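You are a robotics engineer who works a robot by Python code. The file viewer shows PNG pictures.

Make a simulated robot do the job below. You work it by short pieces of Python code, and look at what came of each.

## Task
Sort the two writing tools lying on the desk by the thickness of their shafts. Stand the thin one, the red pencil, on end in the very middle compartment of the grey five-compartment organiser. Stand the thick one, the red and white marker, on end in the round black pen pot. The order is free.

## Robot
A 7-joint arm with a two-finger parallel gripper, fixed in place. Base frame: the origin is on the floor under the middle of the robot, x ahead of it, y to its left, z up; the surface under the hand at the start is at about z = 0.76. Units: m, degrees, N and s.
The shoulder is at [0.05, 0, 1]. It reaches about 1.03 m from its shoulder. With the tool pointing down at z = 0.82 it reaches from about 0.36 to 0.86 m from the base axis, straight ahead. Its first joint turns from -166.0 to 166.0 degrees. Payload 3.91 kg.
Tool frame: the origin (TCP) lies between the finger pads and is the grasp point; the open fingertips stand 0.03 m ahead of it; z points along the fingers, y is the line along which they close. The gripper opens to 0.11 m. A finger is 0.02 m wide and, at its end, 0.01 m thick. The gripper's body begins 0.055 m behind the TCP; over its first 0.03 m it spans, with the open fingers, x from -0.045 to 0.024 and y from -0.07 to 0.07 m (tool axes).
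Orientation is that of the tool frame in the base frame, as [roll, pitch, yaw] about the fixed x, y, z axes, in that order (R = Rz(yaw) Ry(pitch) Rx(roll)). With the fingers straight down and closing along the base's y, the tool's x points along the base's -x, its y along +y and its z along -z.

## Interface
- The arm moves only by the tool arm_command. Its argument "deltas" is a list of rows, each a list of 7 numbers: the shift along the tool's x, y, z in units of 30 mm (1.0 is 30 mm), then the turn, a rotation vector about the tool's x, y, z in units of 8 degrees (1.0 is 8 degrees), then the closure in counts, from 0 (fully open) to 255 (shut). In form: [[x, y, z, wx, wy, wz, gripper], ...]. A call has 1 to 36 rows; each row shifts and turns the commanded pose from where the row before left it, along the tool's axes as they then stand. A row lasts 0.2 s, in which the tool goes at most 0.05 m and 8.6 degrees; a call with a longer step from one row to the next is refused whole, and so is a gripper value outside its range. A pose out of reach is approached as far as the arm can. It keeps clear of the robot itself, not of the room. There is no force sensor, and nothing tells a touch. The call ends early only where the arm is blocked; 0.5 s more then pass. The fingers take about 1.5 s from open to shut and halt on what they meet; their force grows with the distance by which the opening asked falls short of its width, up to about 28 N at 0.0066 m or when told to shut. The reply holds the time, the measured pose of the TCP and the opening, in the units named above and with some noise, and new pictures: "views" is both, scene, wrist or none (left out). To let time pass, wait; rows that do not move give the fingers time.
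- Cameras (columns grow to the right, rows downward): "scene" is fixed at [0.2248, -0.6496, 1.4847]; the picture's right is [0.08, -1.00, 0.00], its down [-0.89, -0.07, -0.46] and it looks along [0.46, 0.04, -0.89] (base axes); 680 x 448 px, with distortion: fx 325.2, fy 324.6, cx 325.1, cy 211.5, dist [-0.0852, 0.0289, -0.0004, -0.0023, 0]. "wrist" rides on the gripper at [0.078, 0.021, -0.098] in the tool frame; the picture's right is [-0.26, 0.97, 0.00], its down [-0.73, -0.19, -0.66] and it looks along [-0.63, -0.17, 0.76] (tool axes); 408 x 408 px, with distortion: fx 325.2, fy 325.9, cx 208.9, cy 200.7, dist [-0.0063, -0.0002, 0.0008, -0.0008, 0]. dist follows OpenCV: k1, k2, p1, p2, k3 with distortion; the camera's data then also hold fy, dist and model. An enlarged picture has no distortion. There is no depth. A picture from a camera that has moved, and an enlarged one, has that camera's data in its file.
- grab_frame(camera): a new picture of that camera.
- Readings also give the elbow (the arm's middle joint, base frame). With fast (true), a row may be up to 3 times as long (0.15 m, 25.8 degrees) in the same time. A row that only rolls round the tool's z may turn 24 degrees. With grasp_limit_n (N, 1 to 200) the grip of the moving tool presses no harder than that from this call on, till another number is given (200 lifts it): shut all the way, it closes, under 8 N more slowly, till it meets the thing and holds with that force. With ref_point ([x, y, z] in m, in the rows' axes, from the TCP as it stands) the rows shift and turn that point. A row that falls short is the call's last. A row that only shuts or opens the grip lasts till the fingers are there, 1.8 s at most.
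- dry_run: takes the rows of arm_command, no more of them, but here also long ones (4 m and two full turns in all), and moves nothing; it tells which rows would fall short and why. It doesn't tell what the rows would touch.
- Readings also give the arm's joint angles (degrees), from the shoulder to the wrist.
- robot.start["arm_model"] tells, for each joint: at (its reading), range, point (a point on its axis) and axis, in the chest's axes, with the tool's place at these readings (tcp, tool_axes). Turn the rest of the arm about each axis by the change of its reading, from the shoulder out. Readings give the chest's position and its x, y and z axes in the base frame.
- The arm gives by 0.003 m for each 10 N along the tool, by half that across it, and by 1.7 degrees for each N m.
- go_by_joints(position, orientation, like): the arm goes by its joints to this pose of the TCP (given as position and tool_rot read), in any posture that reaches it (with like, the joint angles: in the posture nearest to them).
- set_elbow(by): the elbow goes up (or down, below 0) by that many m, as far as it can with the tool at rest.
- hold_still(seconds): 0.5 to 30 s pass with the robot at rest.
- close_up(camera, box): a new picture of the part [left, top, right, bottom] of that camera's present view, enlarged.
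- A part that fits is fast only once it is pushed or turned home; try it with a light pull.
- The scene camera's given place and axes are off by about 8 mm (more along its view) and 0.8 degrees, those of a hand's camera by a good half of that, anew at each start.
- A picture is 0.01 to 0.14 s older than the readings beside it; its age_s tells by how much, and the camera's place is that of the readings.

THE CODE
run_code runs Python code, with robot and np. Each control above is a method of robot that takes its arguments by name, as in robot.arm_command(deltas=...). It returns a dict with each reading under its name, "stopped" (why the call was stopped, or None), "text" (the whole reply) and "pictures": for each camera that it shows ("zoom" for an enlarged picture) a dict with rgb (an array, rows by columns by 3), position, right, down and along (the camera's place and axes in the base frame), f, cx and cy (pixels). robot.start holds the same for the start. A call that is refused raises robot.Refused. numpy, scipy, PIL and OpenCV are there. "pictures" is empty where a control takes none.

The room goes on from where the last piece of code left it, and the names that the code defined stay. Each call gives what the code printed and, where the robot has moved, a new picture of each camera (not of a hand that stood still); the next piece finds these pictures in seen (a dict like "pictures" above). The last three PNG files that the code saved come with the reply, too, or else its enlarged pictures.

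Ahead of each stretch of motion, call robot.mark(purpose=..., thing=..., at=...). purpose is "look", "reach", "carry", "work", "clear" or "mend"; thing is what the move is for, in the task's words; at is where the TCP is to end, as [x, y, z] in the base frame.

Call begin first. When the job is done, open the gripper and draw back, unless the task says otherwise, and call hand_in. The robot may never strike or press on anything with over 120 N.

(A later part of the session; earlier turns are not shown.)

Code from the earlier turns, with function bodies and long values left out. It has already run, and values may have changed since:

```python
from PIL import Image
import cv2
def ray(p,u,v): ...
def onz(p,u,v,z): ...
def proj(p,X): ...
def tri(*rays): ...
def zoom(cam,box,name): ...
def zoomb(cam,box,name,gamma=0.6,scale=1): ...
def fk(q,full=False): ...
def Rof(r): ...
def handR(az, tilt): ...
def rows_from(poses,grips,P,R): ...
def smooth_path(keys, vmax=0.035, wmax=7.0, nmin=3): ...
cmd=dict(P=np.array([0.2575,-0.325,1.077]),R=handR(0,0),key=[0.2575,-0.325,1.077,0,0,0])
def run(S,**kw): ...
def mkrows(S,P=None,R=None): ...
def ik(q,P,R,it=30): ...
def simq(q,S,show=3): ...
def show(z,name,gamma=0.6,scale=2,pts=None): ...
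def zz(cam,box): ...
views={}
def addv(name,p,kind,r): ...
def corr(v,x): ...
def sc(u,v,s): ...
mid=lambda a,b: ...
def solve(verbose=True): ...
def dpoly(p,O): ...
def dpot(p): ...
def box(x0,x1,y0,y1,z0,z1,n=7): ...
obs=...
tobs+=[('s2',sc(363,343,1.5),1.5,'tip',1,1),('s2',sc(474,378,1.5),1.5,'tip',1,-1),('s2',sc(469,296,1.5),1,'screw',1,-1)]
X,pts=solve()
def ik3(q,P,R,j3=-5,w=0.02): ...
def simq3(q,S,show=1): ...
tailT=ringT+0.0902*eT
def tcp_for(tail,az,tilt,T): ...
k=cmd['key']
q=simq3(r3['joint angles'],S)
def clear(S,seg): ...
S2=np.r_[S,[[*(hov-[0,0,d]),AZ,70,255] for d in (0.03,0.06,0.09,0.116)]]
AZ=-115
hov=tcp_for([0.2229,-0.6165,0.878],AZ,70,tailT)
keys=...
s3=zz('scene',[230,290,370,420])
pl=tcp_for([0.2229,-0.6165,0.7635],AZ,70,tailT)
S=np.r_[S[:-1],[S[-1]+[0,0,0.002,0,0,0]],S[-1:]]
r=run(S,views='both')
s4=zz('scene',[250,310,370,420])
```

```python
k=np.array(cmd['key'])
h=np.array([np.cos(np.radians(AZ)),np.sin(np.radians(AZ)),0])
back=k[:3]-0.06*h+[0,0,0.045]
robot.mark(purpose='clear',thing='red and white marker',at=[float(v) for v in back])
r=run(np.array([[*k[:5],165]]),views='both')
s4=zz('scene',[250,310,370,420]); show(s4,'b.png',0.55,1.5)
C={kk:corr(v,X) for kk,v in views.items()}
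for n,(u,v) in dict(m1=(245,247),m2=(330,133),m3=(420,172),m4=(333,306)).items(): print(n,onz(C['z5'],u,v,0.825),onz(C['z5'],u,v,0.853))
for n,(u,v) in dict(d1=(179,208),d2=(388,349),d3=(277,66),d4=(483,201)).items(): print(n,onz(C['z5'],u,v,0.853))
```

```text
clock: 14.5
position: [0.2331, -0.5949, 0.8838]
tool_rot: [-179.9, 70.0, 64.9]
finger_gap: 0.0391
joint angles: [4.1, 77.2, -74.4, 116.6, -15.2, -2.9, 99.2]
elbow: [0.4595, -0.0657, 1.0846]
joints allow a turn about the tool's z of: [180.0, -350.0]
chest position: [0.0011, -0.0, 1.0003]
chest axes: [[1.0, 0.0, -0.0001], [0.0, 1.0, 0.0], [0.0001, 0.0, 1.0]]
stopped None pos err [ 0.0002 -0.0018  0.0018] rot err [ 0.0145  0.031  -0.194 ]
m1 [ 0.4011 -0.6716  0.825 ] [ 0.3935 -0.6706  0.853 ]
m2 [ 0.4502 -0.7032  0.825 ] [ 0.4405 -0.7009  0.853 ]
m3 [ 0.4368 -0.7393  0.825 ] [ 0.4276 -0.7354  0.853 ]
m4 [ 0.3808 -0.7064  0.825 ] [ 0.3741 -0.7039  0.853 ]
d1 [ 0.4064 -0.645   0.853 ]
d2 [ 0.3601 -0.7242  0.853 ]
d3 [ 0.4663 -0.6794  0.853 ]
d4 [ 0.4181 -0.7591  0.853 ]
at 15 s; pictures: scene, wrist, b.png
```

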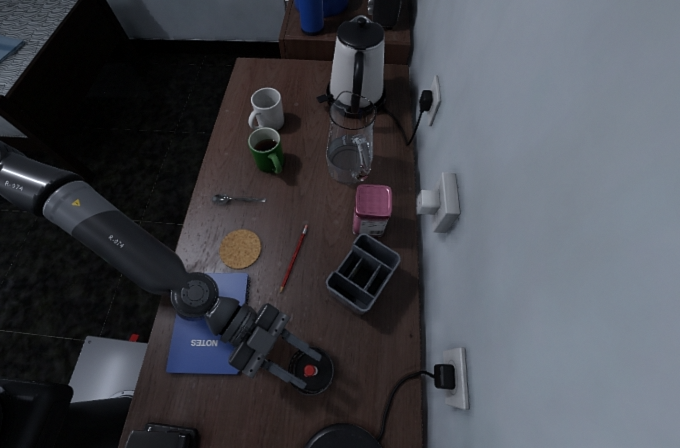

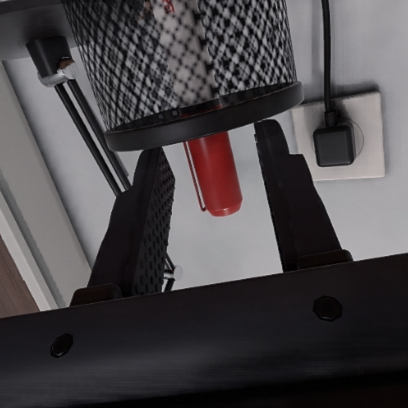

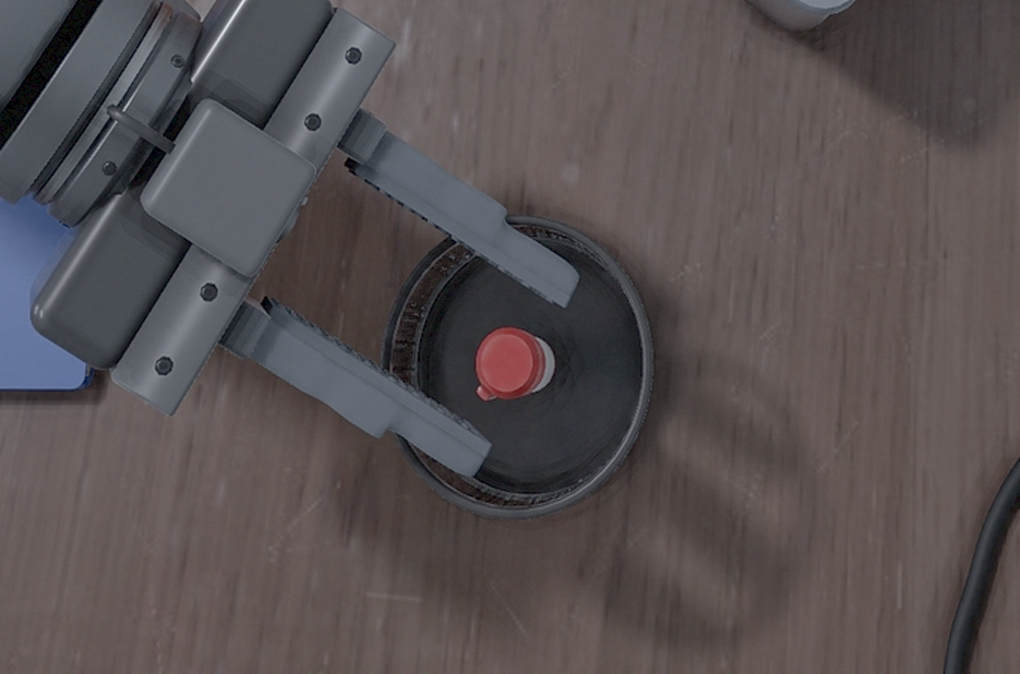

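```python
ptip=np.array([0.3722,-0.5275,0.763]);pers=np.array([0.5413,-0.5682,0.763]); dp=(pers-ptip)/np.linalg.norm(pers-ptip); azp=np.degrees(np.arctan2(dp[1],dp[0])); print(azp,np.linalg.norm(pers-ptip))
TH=15
g=ptip+0.122*dp
pg=g-handR(azp,-TH)@np.array([0,0,0.03]); print(pg)
pp=(pg[0]+0.002,pg[1],0.865,azp,-TH,185)
keys=[list(k[:5])+[165],(*back,AZ,68,165),(0.33,-0.51,0.97,-100,40,170),(0.43,-0.525,0.955,-55,2,180),(pg[0],pg[1],0.905,-17,-13,185),pp]
S=smooth_path(keys,vmax=0.032,wmax=7.5); print(len(S))
q=simq(r['joint angles'],S,1)
FING=np.r_[box(-.012,.012,0.0195,0.04,-0.055,0.03,4),box(-.012,.012,-0.04,-0.0195,-0.055,0.03,4)]
clear(S,FING)
print(robot.dry_run(deltas=mkrows(S))['text'])
```

```text
-13.53289090257136 0.17392900850634438
[ 0.4984 -0.5579  0.792 ]
23
[   0.236   -0.582    0.891 -115.      69.931] [  2.  76. -75. 118. -16.  -3.  99.] 1.8 [ 0.46 -0.05  1.09]
[   0.244   -0.561    0.907 -115.      69.438] [ -1.  73. -76. 121. -16.  -1.  98.] 3.2 [ 0.46 -0.03  1.11]
[   0.257   -0.54     0.926 -115.      68.114] [ -4.  69. -77. 122. -18.   2.  97.] 4.6 [ 0.45 -0.01  1.15]
[   0.277   -0.526    0.944 -112.996   62.794] [ -6.  59. -75. 122. -21.   6.  93.] 9.7 [ 0.42 -0.    1.21]
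[   0.294   -0.518    0.956 -109.664   56.068] [ -5.  48. -71. 121. -25.   9.  88.] 10.7 [ 0.37 -0.01  1.27]
[   0.308   -0.513    0.964 -106.061   49.483] [ -1.  38. -65. 119. -27.  13.  82.] 9.8 [ 0.32 -0.03  1.32]
[   0.322   -0.51     0.969 -102.151   43.076] [  6.  30. -56. 117. -27.  17.  75.] 9.6 [ 0.28 -0.06  1.35]
[  0.338  -0.51    0.97  -97.688  37.045] [ 16.  25. -43. 114. -24.  21.  66.] 12.4 [ 0.24 -0.08  1.37]
[  0.352  -0.511   0.969 -92.766  31.38 ] [ 27.  23. -31. 111. -18.  25.  54.] 12.0 [ 0.21 -0.11  1.37]
[  0.365  -0.512   0.968 -87.514  26.018] [ 36.  23. -22. 108. -12.  29.  42.] 12.0 [ 0.2  -0.13  1.37]
[  0.377  -0.514   0.967 -81.986  20.941] [ 42.  24. -15. 104.  -6.  34.  31.] 10.7 [ 0.19 -0.15  1.37]
[  0.389  -0.516   0.965 -76.216  16.14 ] [ 47.  26. -10. 100.  -2.  39.  22.] 9.1 [ 0.19 -0.16  1.36]
[  0.4    -0.518   0.962 -70.226  11.617] [50. 28. -6. 96.  0. 45. 15.] 7.6 [ 0.2  -0.18  1.35]
[  0.412  -0.521   0.959 -64.028   7.385] [52. 31. -4. 91.  1. 51.  8.] 6.4 [ 0.2  -0.2   1.34]
[  0.425  -0.524   0.956 -57.624   3.47 ] [53. 34. -2. 86.  1. 56.  3.] 5.7 [ 0.21 -0.21  1.33]
[  0.438  -0.527   0.953 -50.976  -0.009] [54. 37.  0. 81. -0. 62. -3.] 5.4 [ 0.22 -0.23  1.31]
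[  0.452  -0.533   0.948 -44.061  -2.927] [54. 40.  1. 76. -1. 67. -8.] 5.4 [ 0.23 -0.24  1.29]
[  0.466  -0.54    0.942 -37.024  -5.54 ] [ 53.  44.   3.  70.  -3.  71. -13.] 5.6 [ 0.24 -0.26  1.27]
[  0.479  -0.548   0.934 -29.938  -8.018] [ 53.  48.   4.  65.  -6.  75. -19.] 5.7 [ 0.26 -0.27  1.25]
[  0.491  -0.555   0.922 -22.864 -10.528] [ 52.  52.   4.  59.  -8.  79. -24.] 5.5 [ 0.27 -0.28  1.23]
[  0.499  -0.558   0.9   -16.199 -13.426] [ 51.  55.   4.  56. -11.  81. -29.] 5.0 [ 0.28 -0.28  1.21]
[  0.5    -0.558   0.876 -14.18  -14.575] [ 51.  57.   4.  56. -12.  80. -30.] 1.9 [ 0.29 -0.29  1.19]
[  0.5    -0.558   0.865 -13.533 -15.   ] [ 51.  58.   4.  56. -12.  79. -31.] 0.9 [ 0.29 -0.29  1.19]
[0.094 0.062 0.122 0.127 0.087 0.062 0.102 0.012 0.11 ]
[0.113 0.089 0.139 0.145 0.112 0.078 0.108 0.028 0.126]
[0.137 0.121 0.16  0.166 0.143 0.1   0.115 0.051 0.145]
[0.16  0.152 0.184 0.189 0.174 0.129 0.117 0.076 0.161]
[0.18  0.173 0.203 0.209 0.197 0.155 0.12  0.092 0.17 ]
[0.196 0.186 0.218 0.226 0.215 0.177 0.126 0.103 0.176]
[0.208 0.194 0.23  0.239 0.229 0.197 0.13  0.112 0.18 ]
[0.213 0.194 0.237 0.247 0.237 0.211 0.13  0.118 0.18 ]
[0.212 0.193 0.242 0.253 0.242 0.223 0.13  0.121 0.178]
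[0.208 0.19  0.245 0.255 0.245 0.234 0.13  0.125 0.177]
[0.2   0.188 0.248 0.252 0.247 0.244 0.127 0.13  0.175]
[0.191 0.186 0.25  0.249 0.247 0.252 0.121 0.136 0.173]
[0.181 0.186 0.251 0.243 0.247 0.259 0.113 0.143 0.171]
[0.17  0.186 0.251 0.238 0.247 0.265 0.107 0.149 0.169]
[0.161 0.187 0.25  0.231 0.248 0.269 0.102 0.155 0.167]
[0.155 0.191 0.249 0.224 0.249 0.272 0.098 0.163 0.164]
[0.149 0.196 0.242 0.216 0.246 0.27  0.095 0.171 0.158]
[0.142 0.204 0.233 0.206 0.241 0.266 0.093 0.181 0.152]
[0.134 0.214 0.223 0.197 0.236 0.259 0.089 0.191 0.143]
[0.124 0.222 0.209 0.186 0.231 0.249 0.084 0.201 0.131]
[0.109 0.226 0.184 0.169 0.221 0.229 0.076 0.207 0.109]
[0.092 0.22  0.159 0.151 0.209 0.206 0.075 0.208 0.085]
[0.084 0.218 0.147 0.143 0.203 0.195 0.075 0.209 0.074]
every row is in reach
at 15 s; pictures: scene, wrist
```

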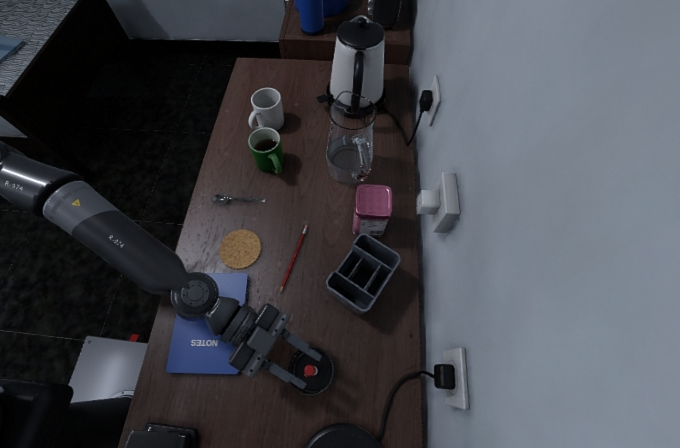

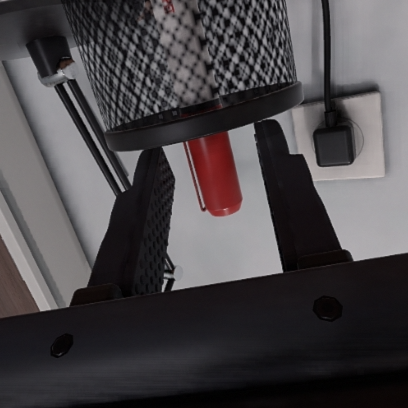

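```python
Sa=smooth_path([list(k[:5])+[165],(*back,AZ,68,165)],vmax=0.04)
r=run(Sa)
robot.mark(purpose='reach',thing='red pencil',at=[float(v) for v in pg])
keys=[cmd['key'],(0.33,-0.51,0.965,-100,40,170),(0.43,-0.525,0.955,-55,2,180),(pg[0],pg[1],0.905,-17,-13,185),pp]
S=smooth_path(keys,vmax=0.032,wmax=7.5)
r=run(S,views='both'); r6=r; W6=r['pictures']['wrist']
w13=zz('wrist',[100,0,300,200]); show(w13,'a.png',0.6,2)
s5=zz('scene',[250,200,410,320]); show(s5,'b.png',0.55,1.5)
```

```text
clock: 15.8
position: [0.2589, -0.5392, 0.9277]
tool_rot: [-180.0, 68.2, 65.1]
finger_gap: 0.0391
joint angles: [-4.6, 68.3, -76.8, 122.1, -17.1, 2.2, 95.5]
elbow: [0.4453, -0.0082, 1.1478]
joints allow a turn about the tool's z of: [170.0, -330.0]
chest position: [0.0011, -0.0, 1.0003]
chest axes: [[1.0, 0.0, -0.0001], [0.0, 1.0, 0.0], [0.0001, 0.0, 1.0]]
stopped None pos err [ 0.0007 -0.0005  0.0007] rot err [-0.1813  0.0844  0.1   ]
clock: 20.4
position: [0.5002, -0.5586, 0.8662]
tool_rot: [-179.9, -14.9, 166.3]
finger_gap: 0.0308
joint angles: [51.1, 58.4, 5.4, 55.3, -13.3, 79.3, -30.1]
elbow: [0.2882, -0.2927, 1.1865]
joints allow a turn about the tool's z of: [220.0, -150.0]
chest position: [0.0011, -0.0001, 1.0003]
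chest axes: [[1.0, 0.0, -0.0001], [0.0, 1.0, 0.0001], [0.0001, -0.0001, 1.0]]
stopped None pos err [-0.0002 -0.0007  0.0012] rot err [-0.1174 -0.0744 -0.1413]
at 20 s; pictures: scene, wrist, a.png, b.png
```

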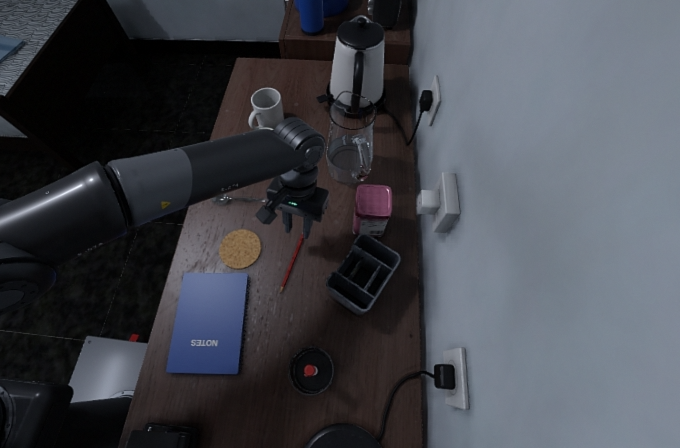

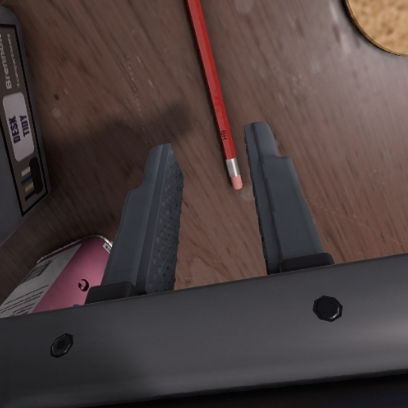

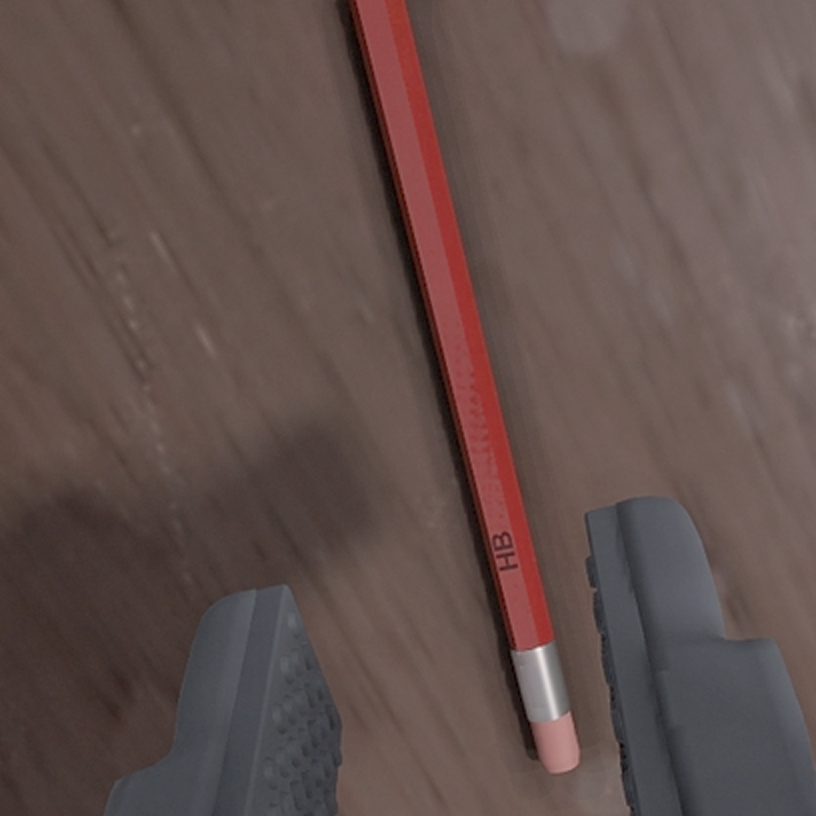

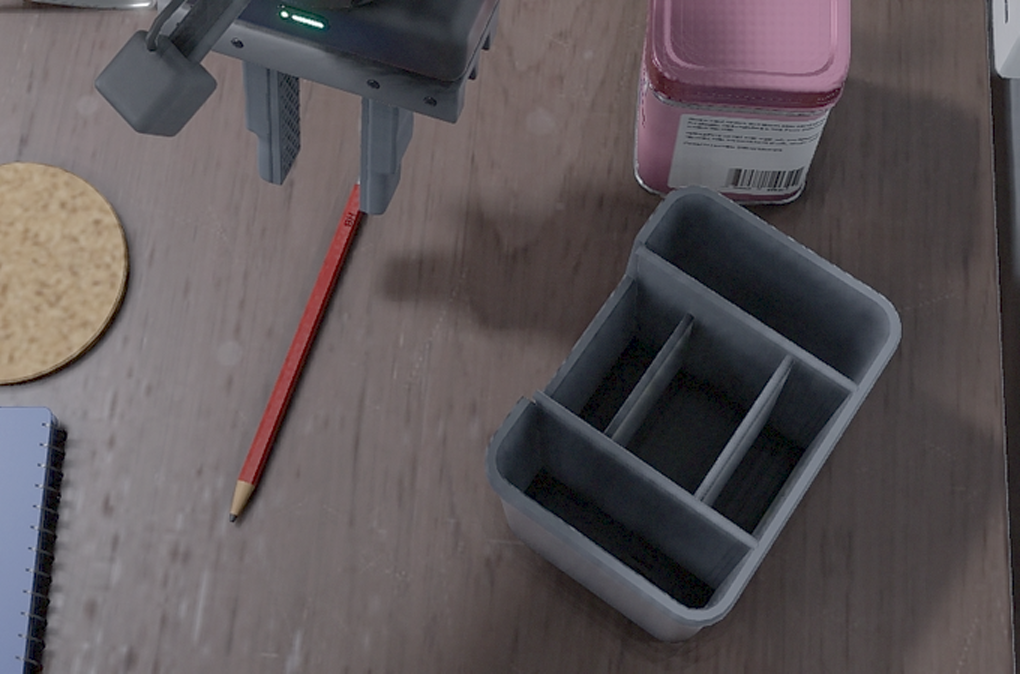

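```python
addv('w13',w13,'w',r6); addv('s5',s5,'s',r6)
obs+=[('HB','w13',sc(504,551,2),1),('HB','z4',(351,124),1.2),('HB','w4',sc(671,372,2),1),('HB','s5',sc(349,219,1.5),1.2),
('fer','w13',sc(*mid((511,650),(554,642)),2),1),('fer','z4',(365.5,88.5),1.2),('fer','w4',sc(*mid((677,412),(702,407)),2),1),
('spotB','w13',sc(587,12,2),2),('spotB','s5',sc(229,351,1.5),2),('spotA','w13',sc(592,787,2),3),('ptip','s5',sc(232,520,1.5),1.5)]
obs=[o for o in obs if o[0]!='pers']
tobs+=[('s5',sc(281,184,1.5),1.5,'tip',1,1),('s5',sc(361,211,1.5),1.5,'tip',1,-1),('s5',sc(373,84,1.5),1,'screw',1,-1),('w13',sc(287,585,2),1.2,'tip',1,-1),('w13',sc(586,513,2),1.2,'tip',1,1),('w13',sc(342,730,2),2,'tip',-1,-1)]
X,pts=solve()
C={kk:corr(v,X) for kk,v in views.items()}
za_=0.763
a=onz(C['w13'],*sc(*mid((354,10),(408,10)),2),za_); b=onz(C['w13'],*sc(*mid((511,650),(554,642)),2),za_); e=onz(C['w13'],*sc(563,772,2),za_)
print(a,b,e,np.degrees(np.arctan2(*(b-a)[1::-1])), np.degrees(np.arctan2(*(pts['fer']-pts['ptip'])[1::-1])))
print('width',np.linalg.norm(onz(C['w13'],*sc(511,650,2),za_)-onz(C['w13'],*sc(554,642,2),za_)))
```

```text
cost 41.26376154451442 92
scene [0.0011 0.0028 0.0017] [-0.3964 -0.9809  0.0232] wrist [-0.0022  0.      0.0049] [0.1636 0.0742 0.3637]
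tool [ 0.0097  0.0008  0.0295  0.0224  0.0251 -0.0626]
rim [ 0.2232 -0.6166  0.8532  0.0412] [0.0006 0.0005 0.0012 0.0003]
HB [ 0.503  -0.5586  0.7682] [0.0005 0.0003 0.0015]
N1 [ 0.2515 -0.412   0.7694] [0.0006 0.0005 0.001 ]
N2 [ 0.2627 -0.4114  0.7701] [0.0006 0.0005 0.001 ]
T [ 0.2489 -0.5352  0.7761] [0.0005 0.0004 0.0013]
V [ 0.2354 -0.5325  0.7748] [0.0005 0.0004 0.0012]
coaster [ 0.4687 -0.4164  0.7639] [0.0014 0.0008 0.0024]
d1 [ 0.4075 -0.6443  0.8538] [0.0009 0.0008 0.0017]
fer [ 0.5202 -0.5622  0.7652] [0.0006 0.0004 0.0016]
m2 [ 0.4515 -0.7022  0.8257] [0.001  0.0009 0.0019]
ptip [ 0.3726 -0.5267  0.7618] [0.0007 0.0005 0.0015]
ring [ 0.2843 -0.5404  0.7697] [0.0004 0.0003 0.0015]
spotA [ 0.551  -0.563   0.7603] [0.0013 0.0008 0.0022]
spotB [ 0.4428 -0.5148  0.7597] [0.0006 0.0005 0.0014]
tb [ 0.2052 -0.5258  0.7673] [0.0005 0.0004 0.0012]
[('spotA', 'w13', array([2.4, 0.2])), ('tip', 'w8', array([-2.2,  0.4])), ('tip', 'w4', array([ 1.7, -3.3])), ('tip', 'w4', array([ 1.8, -2.2])), ('tip', 's2', array([2.2, 1.6]))]
[ 0.4294 -0.5397  0.763 ] [ 0.5207 -0.5624  0.763 ] [ 0.5437 -0.568   0.763 ] -13.926920800789949 -13.510974236708128
width 0.007289328589838984
at 20 s; pictures: none, as the robot has not moved
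```

```python
azp=-13.7
g=np.array([0.4912,-0.5552,0.7632]); pg=g-handR(azp,-TH)@np.array([0,0,0.03]); print(pg)
pgc=pg+[0,0.0008,-0.0005]
S=smooth_path([cmd['key'],(*pgc,azp,-TH,190)],vmax=0.018)
print(S[:,2])
r=run(S,views='both'); r7=r; W7=r['pictures']['wrist']
w14=zz('wrist',[120,40,300,220]); show(w14,'a.png',0.6,2)
s6=zz('scene',[250,200,360,300]); show(s6,'b.png',0.55,1.5)
```

```text
[ 0.4987 -0.557   0.7922]
[0.8575 0.8433 0.8267 0.81   0.7975 0.7917]
clock: 21.9
position: [0.4988, -0.5574, 0.791]
tool_rot: [-179.9, -15.0, 166.3]
finger_gap: 0.0275
joint angles: [50.9, 63.2, 4.7, 56.8, -13.4, 73.2, -29.3]
elbow: [0.2988, -0.3011, 1.1541]
joints allow a turn about the tool's z of: [230.0, -160.0]
chest position: [0.0011, -0.0001, 1.0003]
chest axes: [[1.0, 0.0, -0.0001], [0.0, 1.0, 0.0001], [0.0001, -0.0001, 1.0]]
stopped None pos err [ 0.0001 -0.0012 -0.0007] rot err [-0.0938  0.0229  0.0259]
at 22 s; pictures: scene, wrist, a.png, b.png
```

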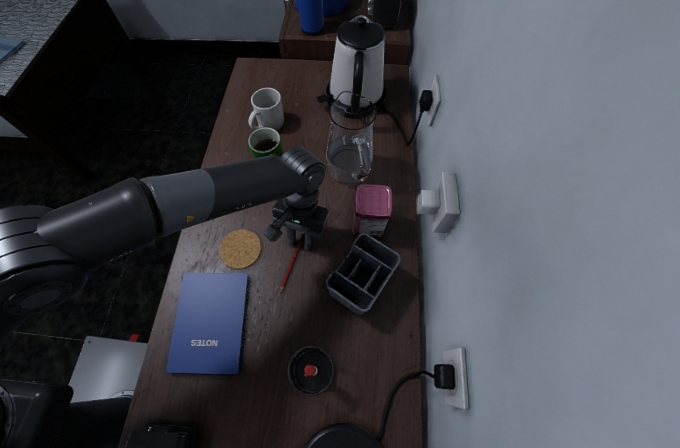

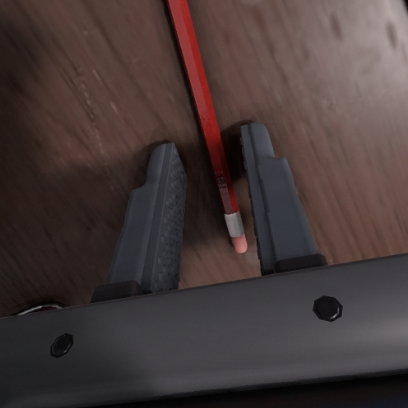

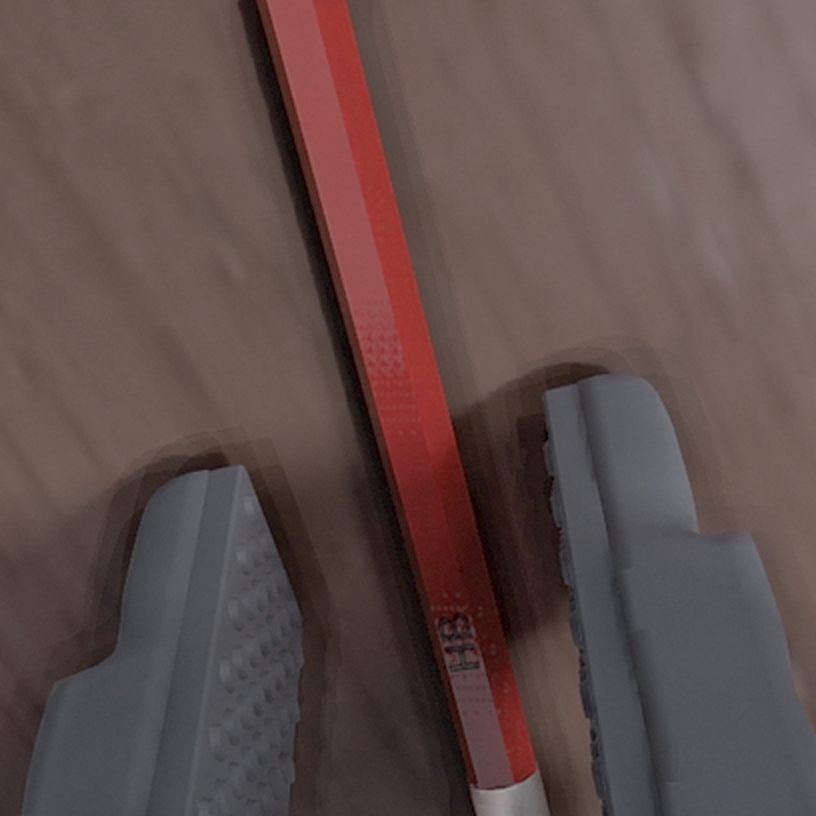

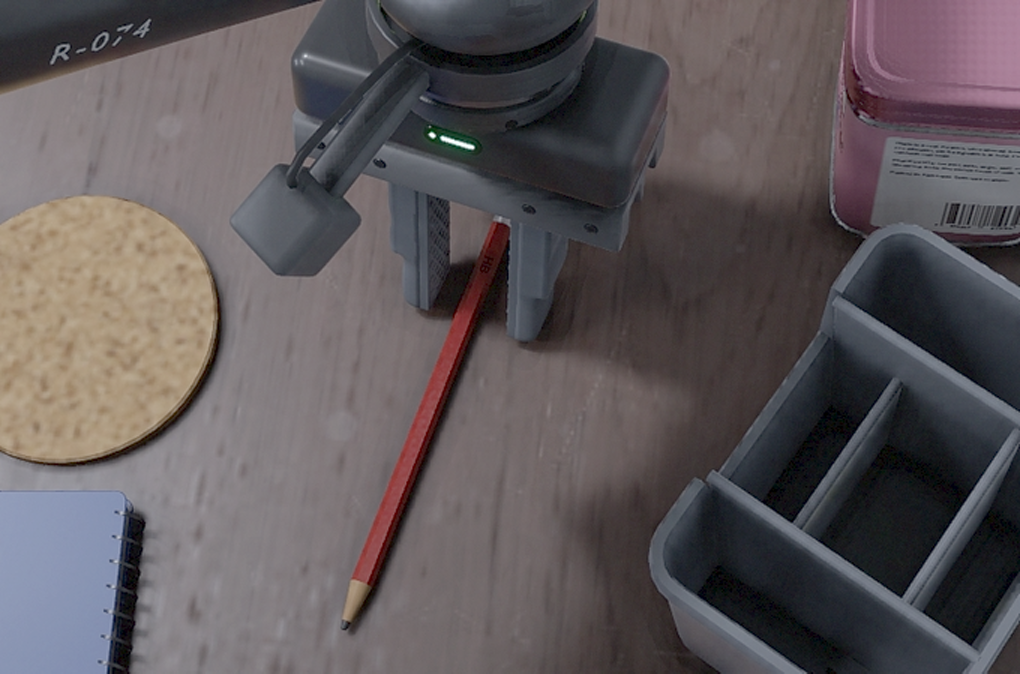

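```python
k=np.array(cmd['key'])
r=run(np.array([[*k[:5],255]]),views='both',grasp_limit_n=15); r8=r; W8=r['pictures']['wrist']
w15=zz('wrist',[120,0,340,260]); show(w15,'a.png',0.6,2)
s7=zz('scene',[250,200,360,300]); show(s7,'b.png',0.55,1.5)
```

```text
clock: 23.5
position: [0.4989, -0.5575, 0.7909]
tool_rot: [-180.0, -15.0, 166.3]
finger_gap: 0.0068
joint angles: [51.0, 63.2, 4.7, 56.7, -13.3, 73.2, -29.4]
elbow: [0.2988, -0.3011, 1.1541]
joints allow a turn about the tool's z of: [230.0, -160.0]
chest position: [0.001, -0.0, 1.0003]
chest axes: [[1.0, 0.0, 0.0], [0.0, 1.0, 0.0], [0.0, 0.0, 1.0]]
stopped None pos err [ 0.0002 -0.0013 -0.0008] rot err [-0.  0.  0.]
at 24 s; pictures: scene, wrist, a.png, b.png
```

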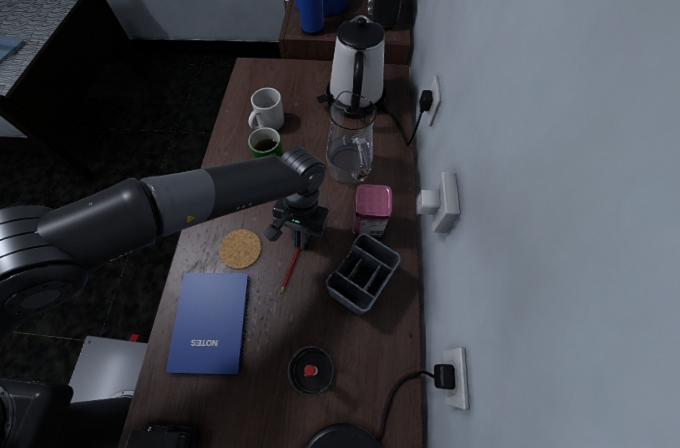

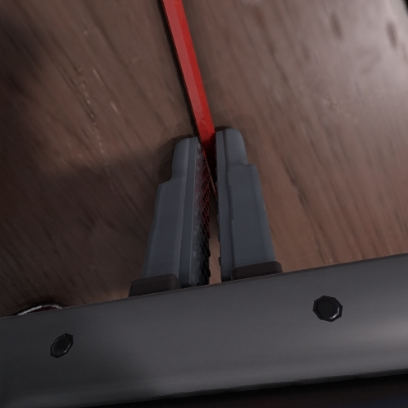

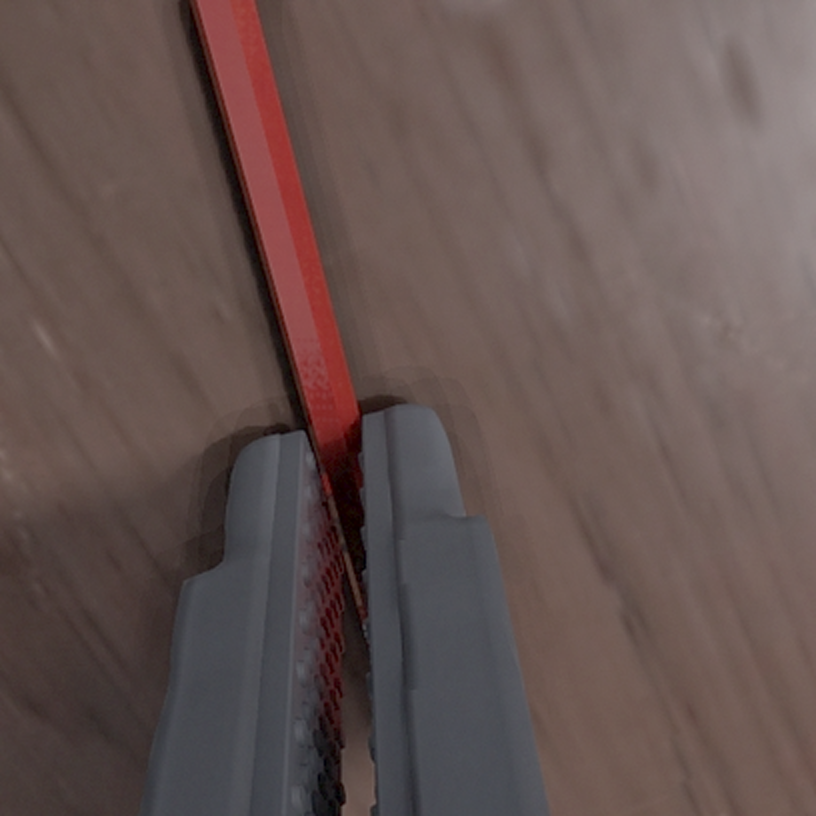

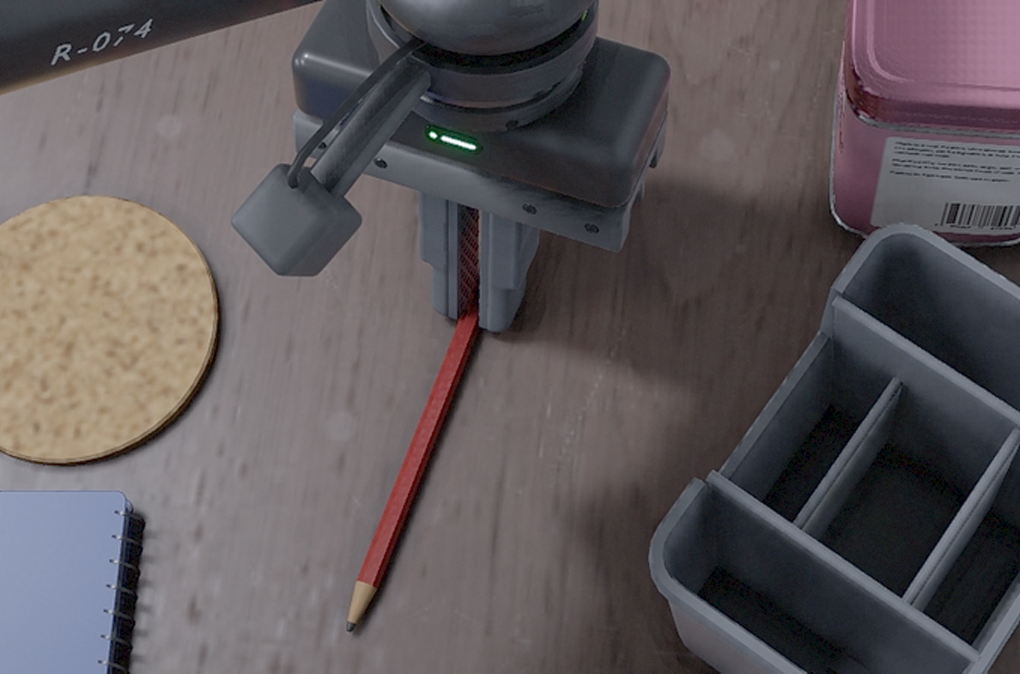

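```python
addv('s7',s7,'s',r8); addv('w15',w15,'w',r8)
C={kk:corr(v,X) for kk,v in views.items()}
tipW=onz(C['s7'],*sc(349,630,1.5),0.763); print(tipW)
R8=Rof(r8);P8=np.array(r8['position'])
tipT=R8.T@(tipW-P8); gT=R8.T@(np.array([0.4912,-0.5556,0.7635])-P8); peT=(tipT-gT)/np.linalg.norm(tipT-gT); print(tipT,gT,peT)
D={n:onz(C['z5'],u,v,0.8535) for n,(u,v) in dict(d1=(179,208),d2=(388,349),d3=(277,66),d4=(483,201)).items()}
ctr=np.mean(list(D.values()),0); print(D,ctr)
ctr=np.array([0.4125,-0.7025])
AZ=-102;TL=71
hov=tcp_for([*ctr,0.876],AZ,TL,tipT); pl=tcp_for([*ctr,0.765],AZ,TL,tipT); print(hov,pl,handR(AZ,TL)@peT)
k=cmd['key']
keys=[k,(k[0]-0.002,k[1],0.865,-17,-13,255),(0.475,-0.575,0.96,-60,5,255),(0.445,-0.63,1.01,-94,40,255),(*hov,AZ,TL,255)]
S=smooth_path(keys,vmax=0.03,wmax=7.2); print(len(S))
S2=np.r_[S,[[*(hov-[0,0,d]),AZ,TL,255] for d in (0.03,0.06,0.09,0.111)]]
q=simq(r8['joint angles'],S2,2)
clear(S2,tipT-np.linspace(0,0.176,14)[:,None]*peT)
print(robot.dry_run(deltas=mkrows(S2))['text'])
```

```text
[ 0.3727 -0.5283  0.763 ]
[ 0.1178 -0.0015  0.0605] [0.0006 0.     0.0285] [ 0.9648 -0.0129  0.2628]
{'d1': array([ 0.4072, -0.6444,  0.8535]), 'd2': array([ 0.3612, -0.7239,  0.8535]), 'd3': array([ 0.4674, -0.6785,  0.8535]), 'd4': array([ 0.4195, -0.7585,  0.8535])} [ 0.4138 -0.7013  0.8535]
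[ 0.4179 -0.6844  1.0071] [ 0.4179 -0.6844  0.8961] [ 0.001   0.0669 -0.9978]
22
[  0.499  -0.556   0.805 -13.821 -14.846] [ 51.  62.   5.  58. -13.  74. -29.] 1.4 [ 0.3  -0.3   1.16]
[  0.497  -0.556   0.861 -16.598 -13.228] [ 52.  57.   5.  58. -12.  76. -28.] 2.5 [ 0.29 -0.29  1.19]
[  0.491  -0.559   0.907 -28.502  -8.533] [ 53.  52.   5.  60.  -7.  76. -19.] 5.1 [ 0.27 -0.28  1.23]
[  0.485  -0.565   0.932 -41.998  -3.504] [54. 48.  3. 64. -3. 71. -9.] 5.4 [ 0.25 -0.27  1.25]
[  0.478  -0.572   0.952 -55.178   2.293] [54. 44.  1. 68. -1. 65.  2.] 5.5 [ 0.24 -0.26  1.27]
[  0.47   -0.582   0.973 -67.321  10.007] [52. 40. -3. 73. -0. 57. 14.] 5.7 [ 0.23 -0.24  1.3 ]
[  0.462  -0.596   0.991 -78.373  19.23 ] [47. 37. -9. 78. -3. 48. 26.] 6.6 [ 0.24 -0.21  1.31]
[  0.453  -0.613   1.005 -88.015  29.907] [ 40.  36. -18.  81. -10.  40.  41.] 7.8 [ 0.25 -0.19  1.32]
[  0.443  -0.634   1.01  -95.013  42.439] [ 30.  38. -32.  84. -19.  31.  58.] 8.6 [ 0.29 -0.16  1.31]
[  0.431  -0.658   1.01  -99.552  56.098] [ 19.  46. -49.  87. -26.  22.  76.] 8.8 [ 0.34 -0.13  1.27]
[   0.42    -0.68     1.008 -101.791   68.488] [ 12.  59. -64.  88. -29.  14.  90.] 6.6 [ 0.4  -0.11  1.2 ]
[   0.418   -0.684    0.977 -102.      71.   ] [ 11.  66. -68.  88. -27.  11.  95.] 3.6 [ 0.42 -0.11  1.16]
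[   0.418   -0.684    0.917 -102.      71.   ] [ 11.  73. -68.  89. -25.   8.  99.] 3.7 [ 0.44 -0.11  1.11]
[   0.418   -0.684    0.896 -102.      71.   ] [ 11.  76. -69.  89. -24.   8. 101.] 2.6 [ 0.45 -0.11  1.09]
[0.05  0.205 0.088 0.106 0.177 0.135 0.096 0.133 0.018]
[0.059 0.206 0.114 0.121 0.185 0.16  0.097 0.134 0.042]
[0.079 0.209 0.145 0.14  0.197 0.19  0.1   0.136 0.07 ]
[0.096 0.21  0.176 0.16  0.211 0.217 0.105 0.144 0.093]
[0.109 0.209 0.196 0.173 0.221 0.233 0.111 0.154 0.106]
[0.12  0.207 0.212 0.183 0.23  0.245 0.115 0.164 0.114]
[0.131 0.206 0.225 0.192 0.238 0.254 0.112 0.175 0.12 ]
[0.142 0.206 0.238 0.199 0.246 0.262 0.111 0.185 0.125]
[0.154 0.207 0.247 0.207 0.254 0.267 0.112 0.194 0.128]
[0.164 0.209 0.255 0.213 0.261 0.27  0.116 0.201 0.131]
[0.174 0.212 0.263 0.219 0.266 0.273 0.119 0.205 0.134]
[0.182 0.216 0.269 0.223 0.27  0.273 0.121 0.206 0.135]
[0.189 0.219 0.274 0.226 0.273 0.272 0.12  0.206 0.136]
[0.193 0.221 0.278 0.226 0.274 0.269 0.115 0.204 0.136]
[0.194 0.222 0.279 0.223 0.272 0.263 0.106 0.2   0.135]
[0.191 0.22  0.277 0.214 0.265 0.253 0.092 0.194 0.132]
[0.184 0.214 0.271 0.198 0.254 0.239 0.071 0.185 0.127]
[0.175 0.206 0.264 0.178 0.24  0.224 0.046 0.177 0.122]
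[0.165 0.197 0.256 0.156 0.225 0.209 0.025 0.17  0.119]
[0.154 0.187 0.248 0.132 0.21  0.193 0.02  0.167 0.117]
[0.145 0.179 0.241 0.113 0.197 0.181 0.02  0.167 0.117]
[0.141 0.175 0.238 0.104 0.192 0.176 0.02  0.168 0.117]
[0.112 0.151 0.208 0.083 0.182 0.146 0.    0.167 0.087]
[0.082 0.129 0.178 0.07  0.176 0.116 0.    0.167 0.057]
[0.053 0.112 0.148 0.061 0.172 0.086 0.    0.167 0.027]
[0.033 0.103 0.127 0.054 0.17  0.065 0.    0.167 0.006]
every row is in reach
at 24 s; pictures: scene, wrist
```

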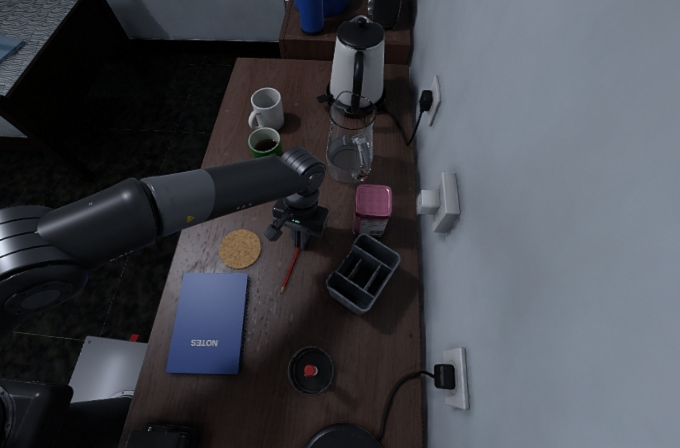

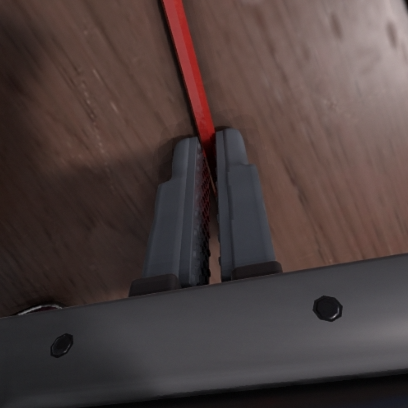

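```python
robot.mark(purpose='carry',thing='red pencil',at=[float(v) for v in pl])
r=run(S,views='both'); r9=r; W9=r['pictures']['wrist']
w16=zz('wrist',[120,0,340,260]); show(w16,'a.png',0.6,2)
s8=zz('scene',[315,205,425,320]); 
addv('s8',s8,'s',r9); addv('w16',w16,'w',r9)
C={kk:corr(v,X) for kk,v in views.items()}
R9=Rof(r9);P9=np.array(r9['position'])
pred=np.array([P9+R9@tipT,P9+R9@(tipT-0.176*peT),[*ctr,0.845],[*ctr,0.763]]); print(pred,proj(C['s8'],pred))
im=Image.fromarray((255*(s8['rgb']/255.)**0.55).astype(np.uint8)); im=im.resize((im.width*2,im.height*2),Image.BICUBIC); im=np.array(im)
for u,v in proj(C['s8'],pred): cv2.circle(im,(int(u*2+0.5),int(v*2+0.5)),3,(0,255,0),-1)
Image.fromarray(im).save('b.png')
```

```text
clock: 28.4
position: [0.4174, -0.6861, 1.0077]
tool_rot: [-179.7, 70.9, 78.4]
finger_gap: 0.0067
joint angles: [11.5, 62.1, -67.6, 87.7, -25.2, 12.7, 89.1]
elbow: [0.4127, -0.1091, 1.183]
joints allow a turn about the tool's z of: [160.0, -290.0]
chest position: [0.0011, -0.0, 1.0003]
chest axes: [[1.0, -0.0001, -0.0001], [0.0001, 1.0, 0.0], [0.0001, 0.0, 1.0]]
stopped None pos err [-0.0005 -0.0017  0.0006] rot err [0.1179 0.0754 0.1164]
[[ 0.4118 -0.7039  0.8766]
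 [ 0.4119 -0.716   1.0521]
 [ 0.4125 -0.7025  0.845 ]
 [ 0.4125 -0.7025  0.763 ]] [[321.8865 243.3581]
 [400.44   107.2169]
 [313.3235 259.7106]
 [300.4115 299.6082]]
at 28 s; pictures: scene, wrist, a.png, b.png
```

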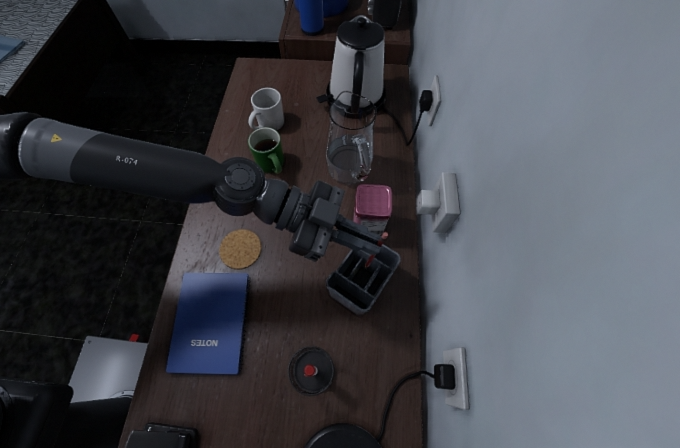

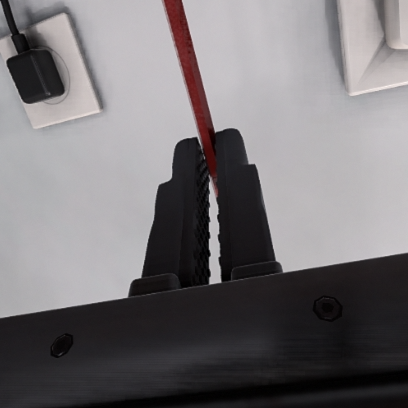

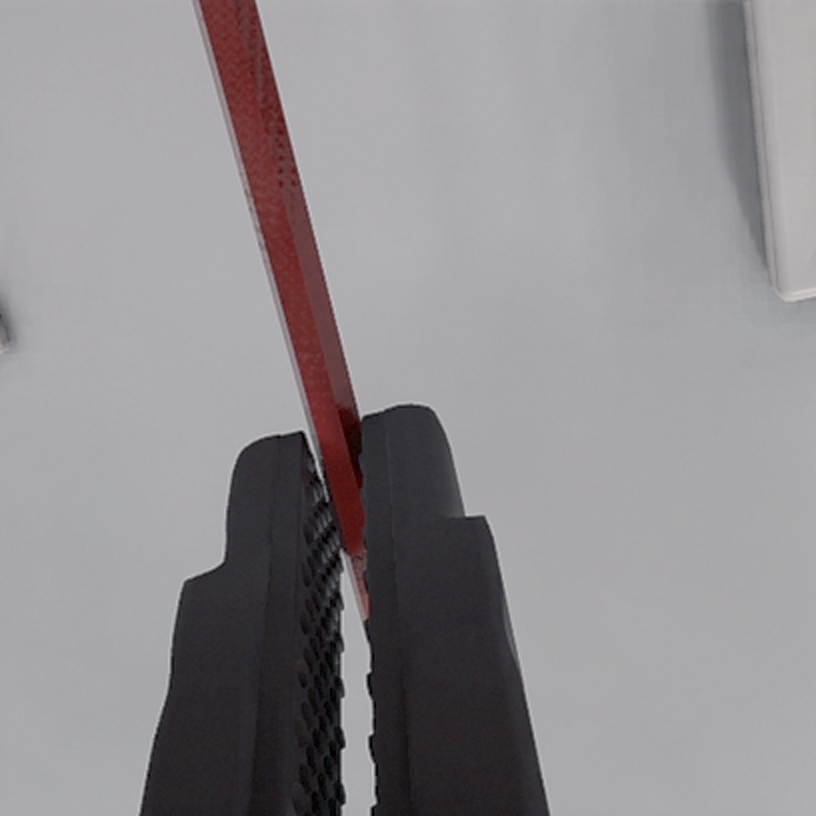

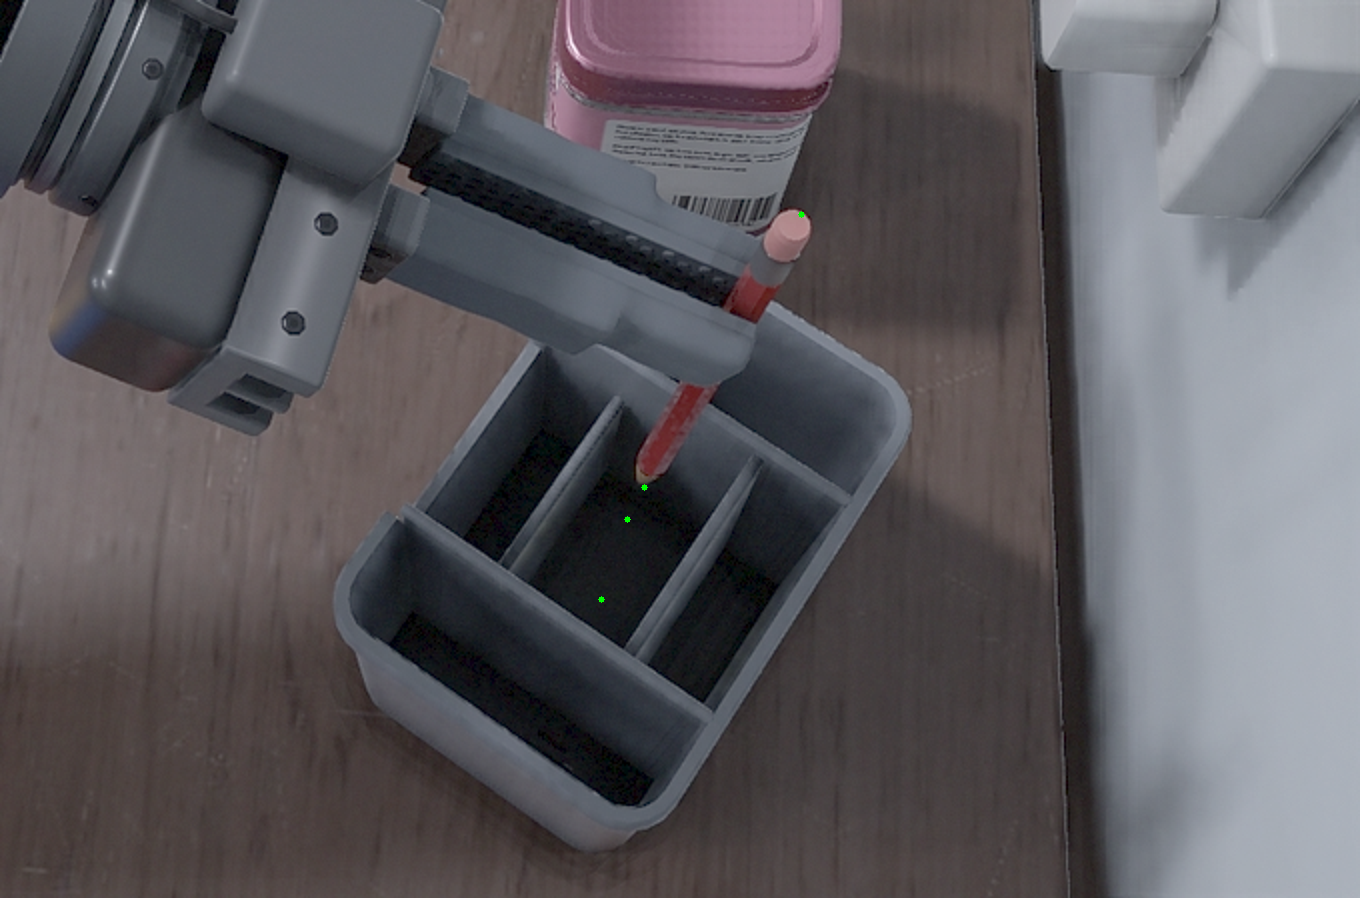

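```python
s9=zz('scene',[340,245,395,300]); addv('s9',s9,'s',r9); show(s9,'a.png',0.4,1.5)
C={kk:corr(v,X) for kk,v in views.items()}
u=(D['d4']-D['d3']);u/=np.linalg.norm(u); n=np.array([-u[1],u[0],0]); print(n)
for uv in [(545,432),(727,553),(775,585),(690,522)]:
    o,d=ray(C['s8'],*sc(*uv,2)); t=((D['d3']-0.0015*n)-o)@n/(d@n); print(o+t*d)
```

```text
[ 0.8581 -0.5135  0.    ]
[ 0.4625 -0.6838  0.7611]
[ 0.4296 -0.7387  0.7622]
[ 0.4212 -0.7527  0.7624]
[ 0.4365 -0.7272  0.7672]
at 28 s; pictures: a.png
```

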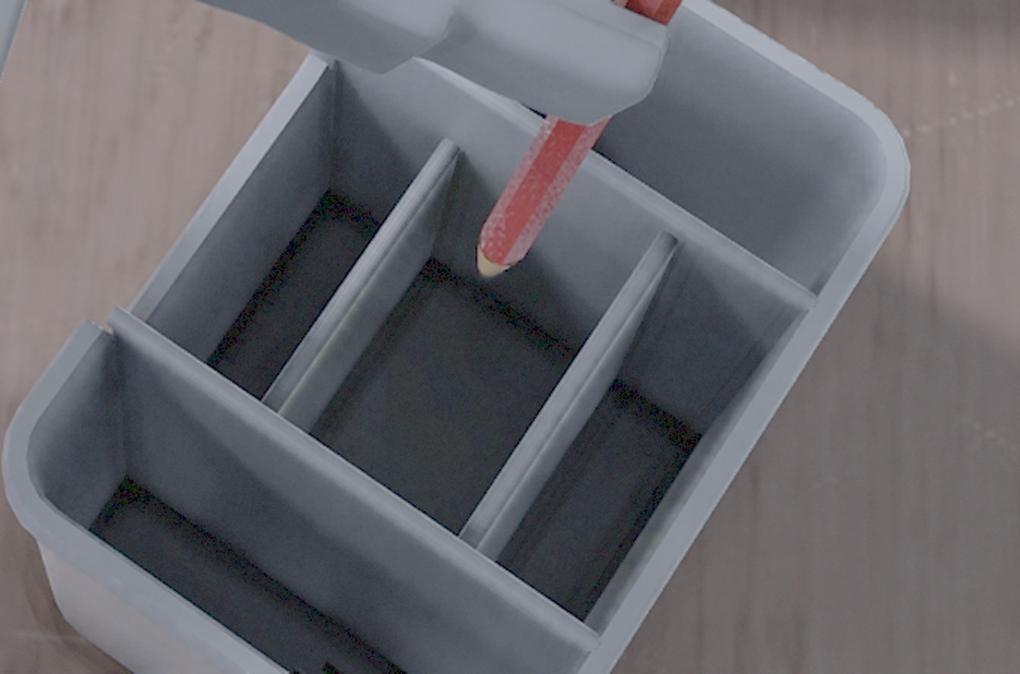

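```python
pl2=pl+[0.0005,0.0012,-0.0005]
S=smooth_path([cmd['key'],(*pl2,AZ,TL,255)],vmax=0.02)
S=np.r_[S[:-1],[S[-1]+[0,0,0.002,0,0,0]],S[-1:]]
r=run(S,views='both'); r10=r
print('tip',np.array(r['position'])+Rof(r)@tipT)
s10=zz('scene',[315,215,415,320]); show(s10,'b.png',0.5,1.5)
w17=zz('wrist',[120,0,340,260]); show(w17,'a.png',0.6,2)
```

```text
clock: 30.4
position: [0.4172, -0.6861, 0.8962]
tool_rot: [-179.5, 70.8, 78.3]
finger_gap: 0.0067
joint angles: [11.0, 75.9, -69.1, 88.4, -19.1, 7.6, 96.0]
elbow: [0.4486, -0.1124, 1.0866]
joints allow a turn about the tool's z of: [150.0, -310.0]
chest position: [0.0011, -0.0, 1.0003]
chest axes: [[1.0, -0.0001, -0.0001], [0.0001, 1.0, 0.0], [0.0001, 0.0, 1.0]]
stopped None pos err [-0.0012 -0.0029  0.0006] rot err [ 0.2293  0.1191 -0.1725]
tip [ 0.4115 -0.7036  0.765 ]
at 30 s; pictures: scene, wrist, b.png, a.png
```

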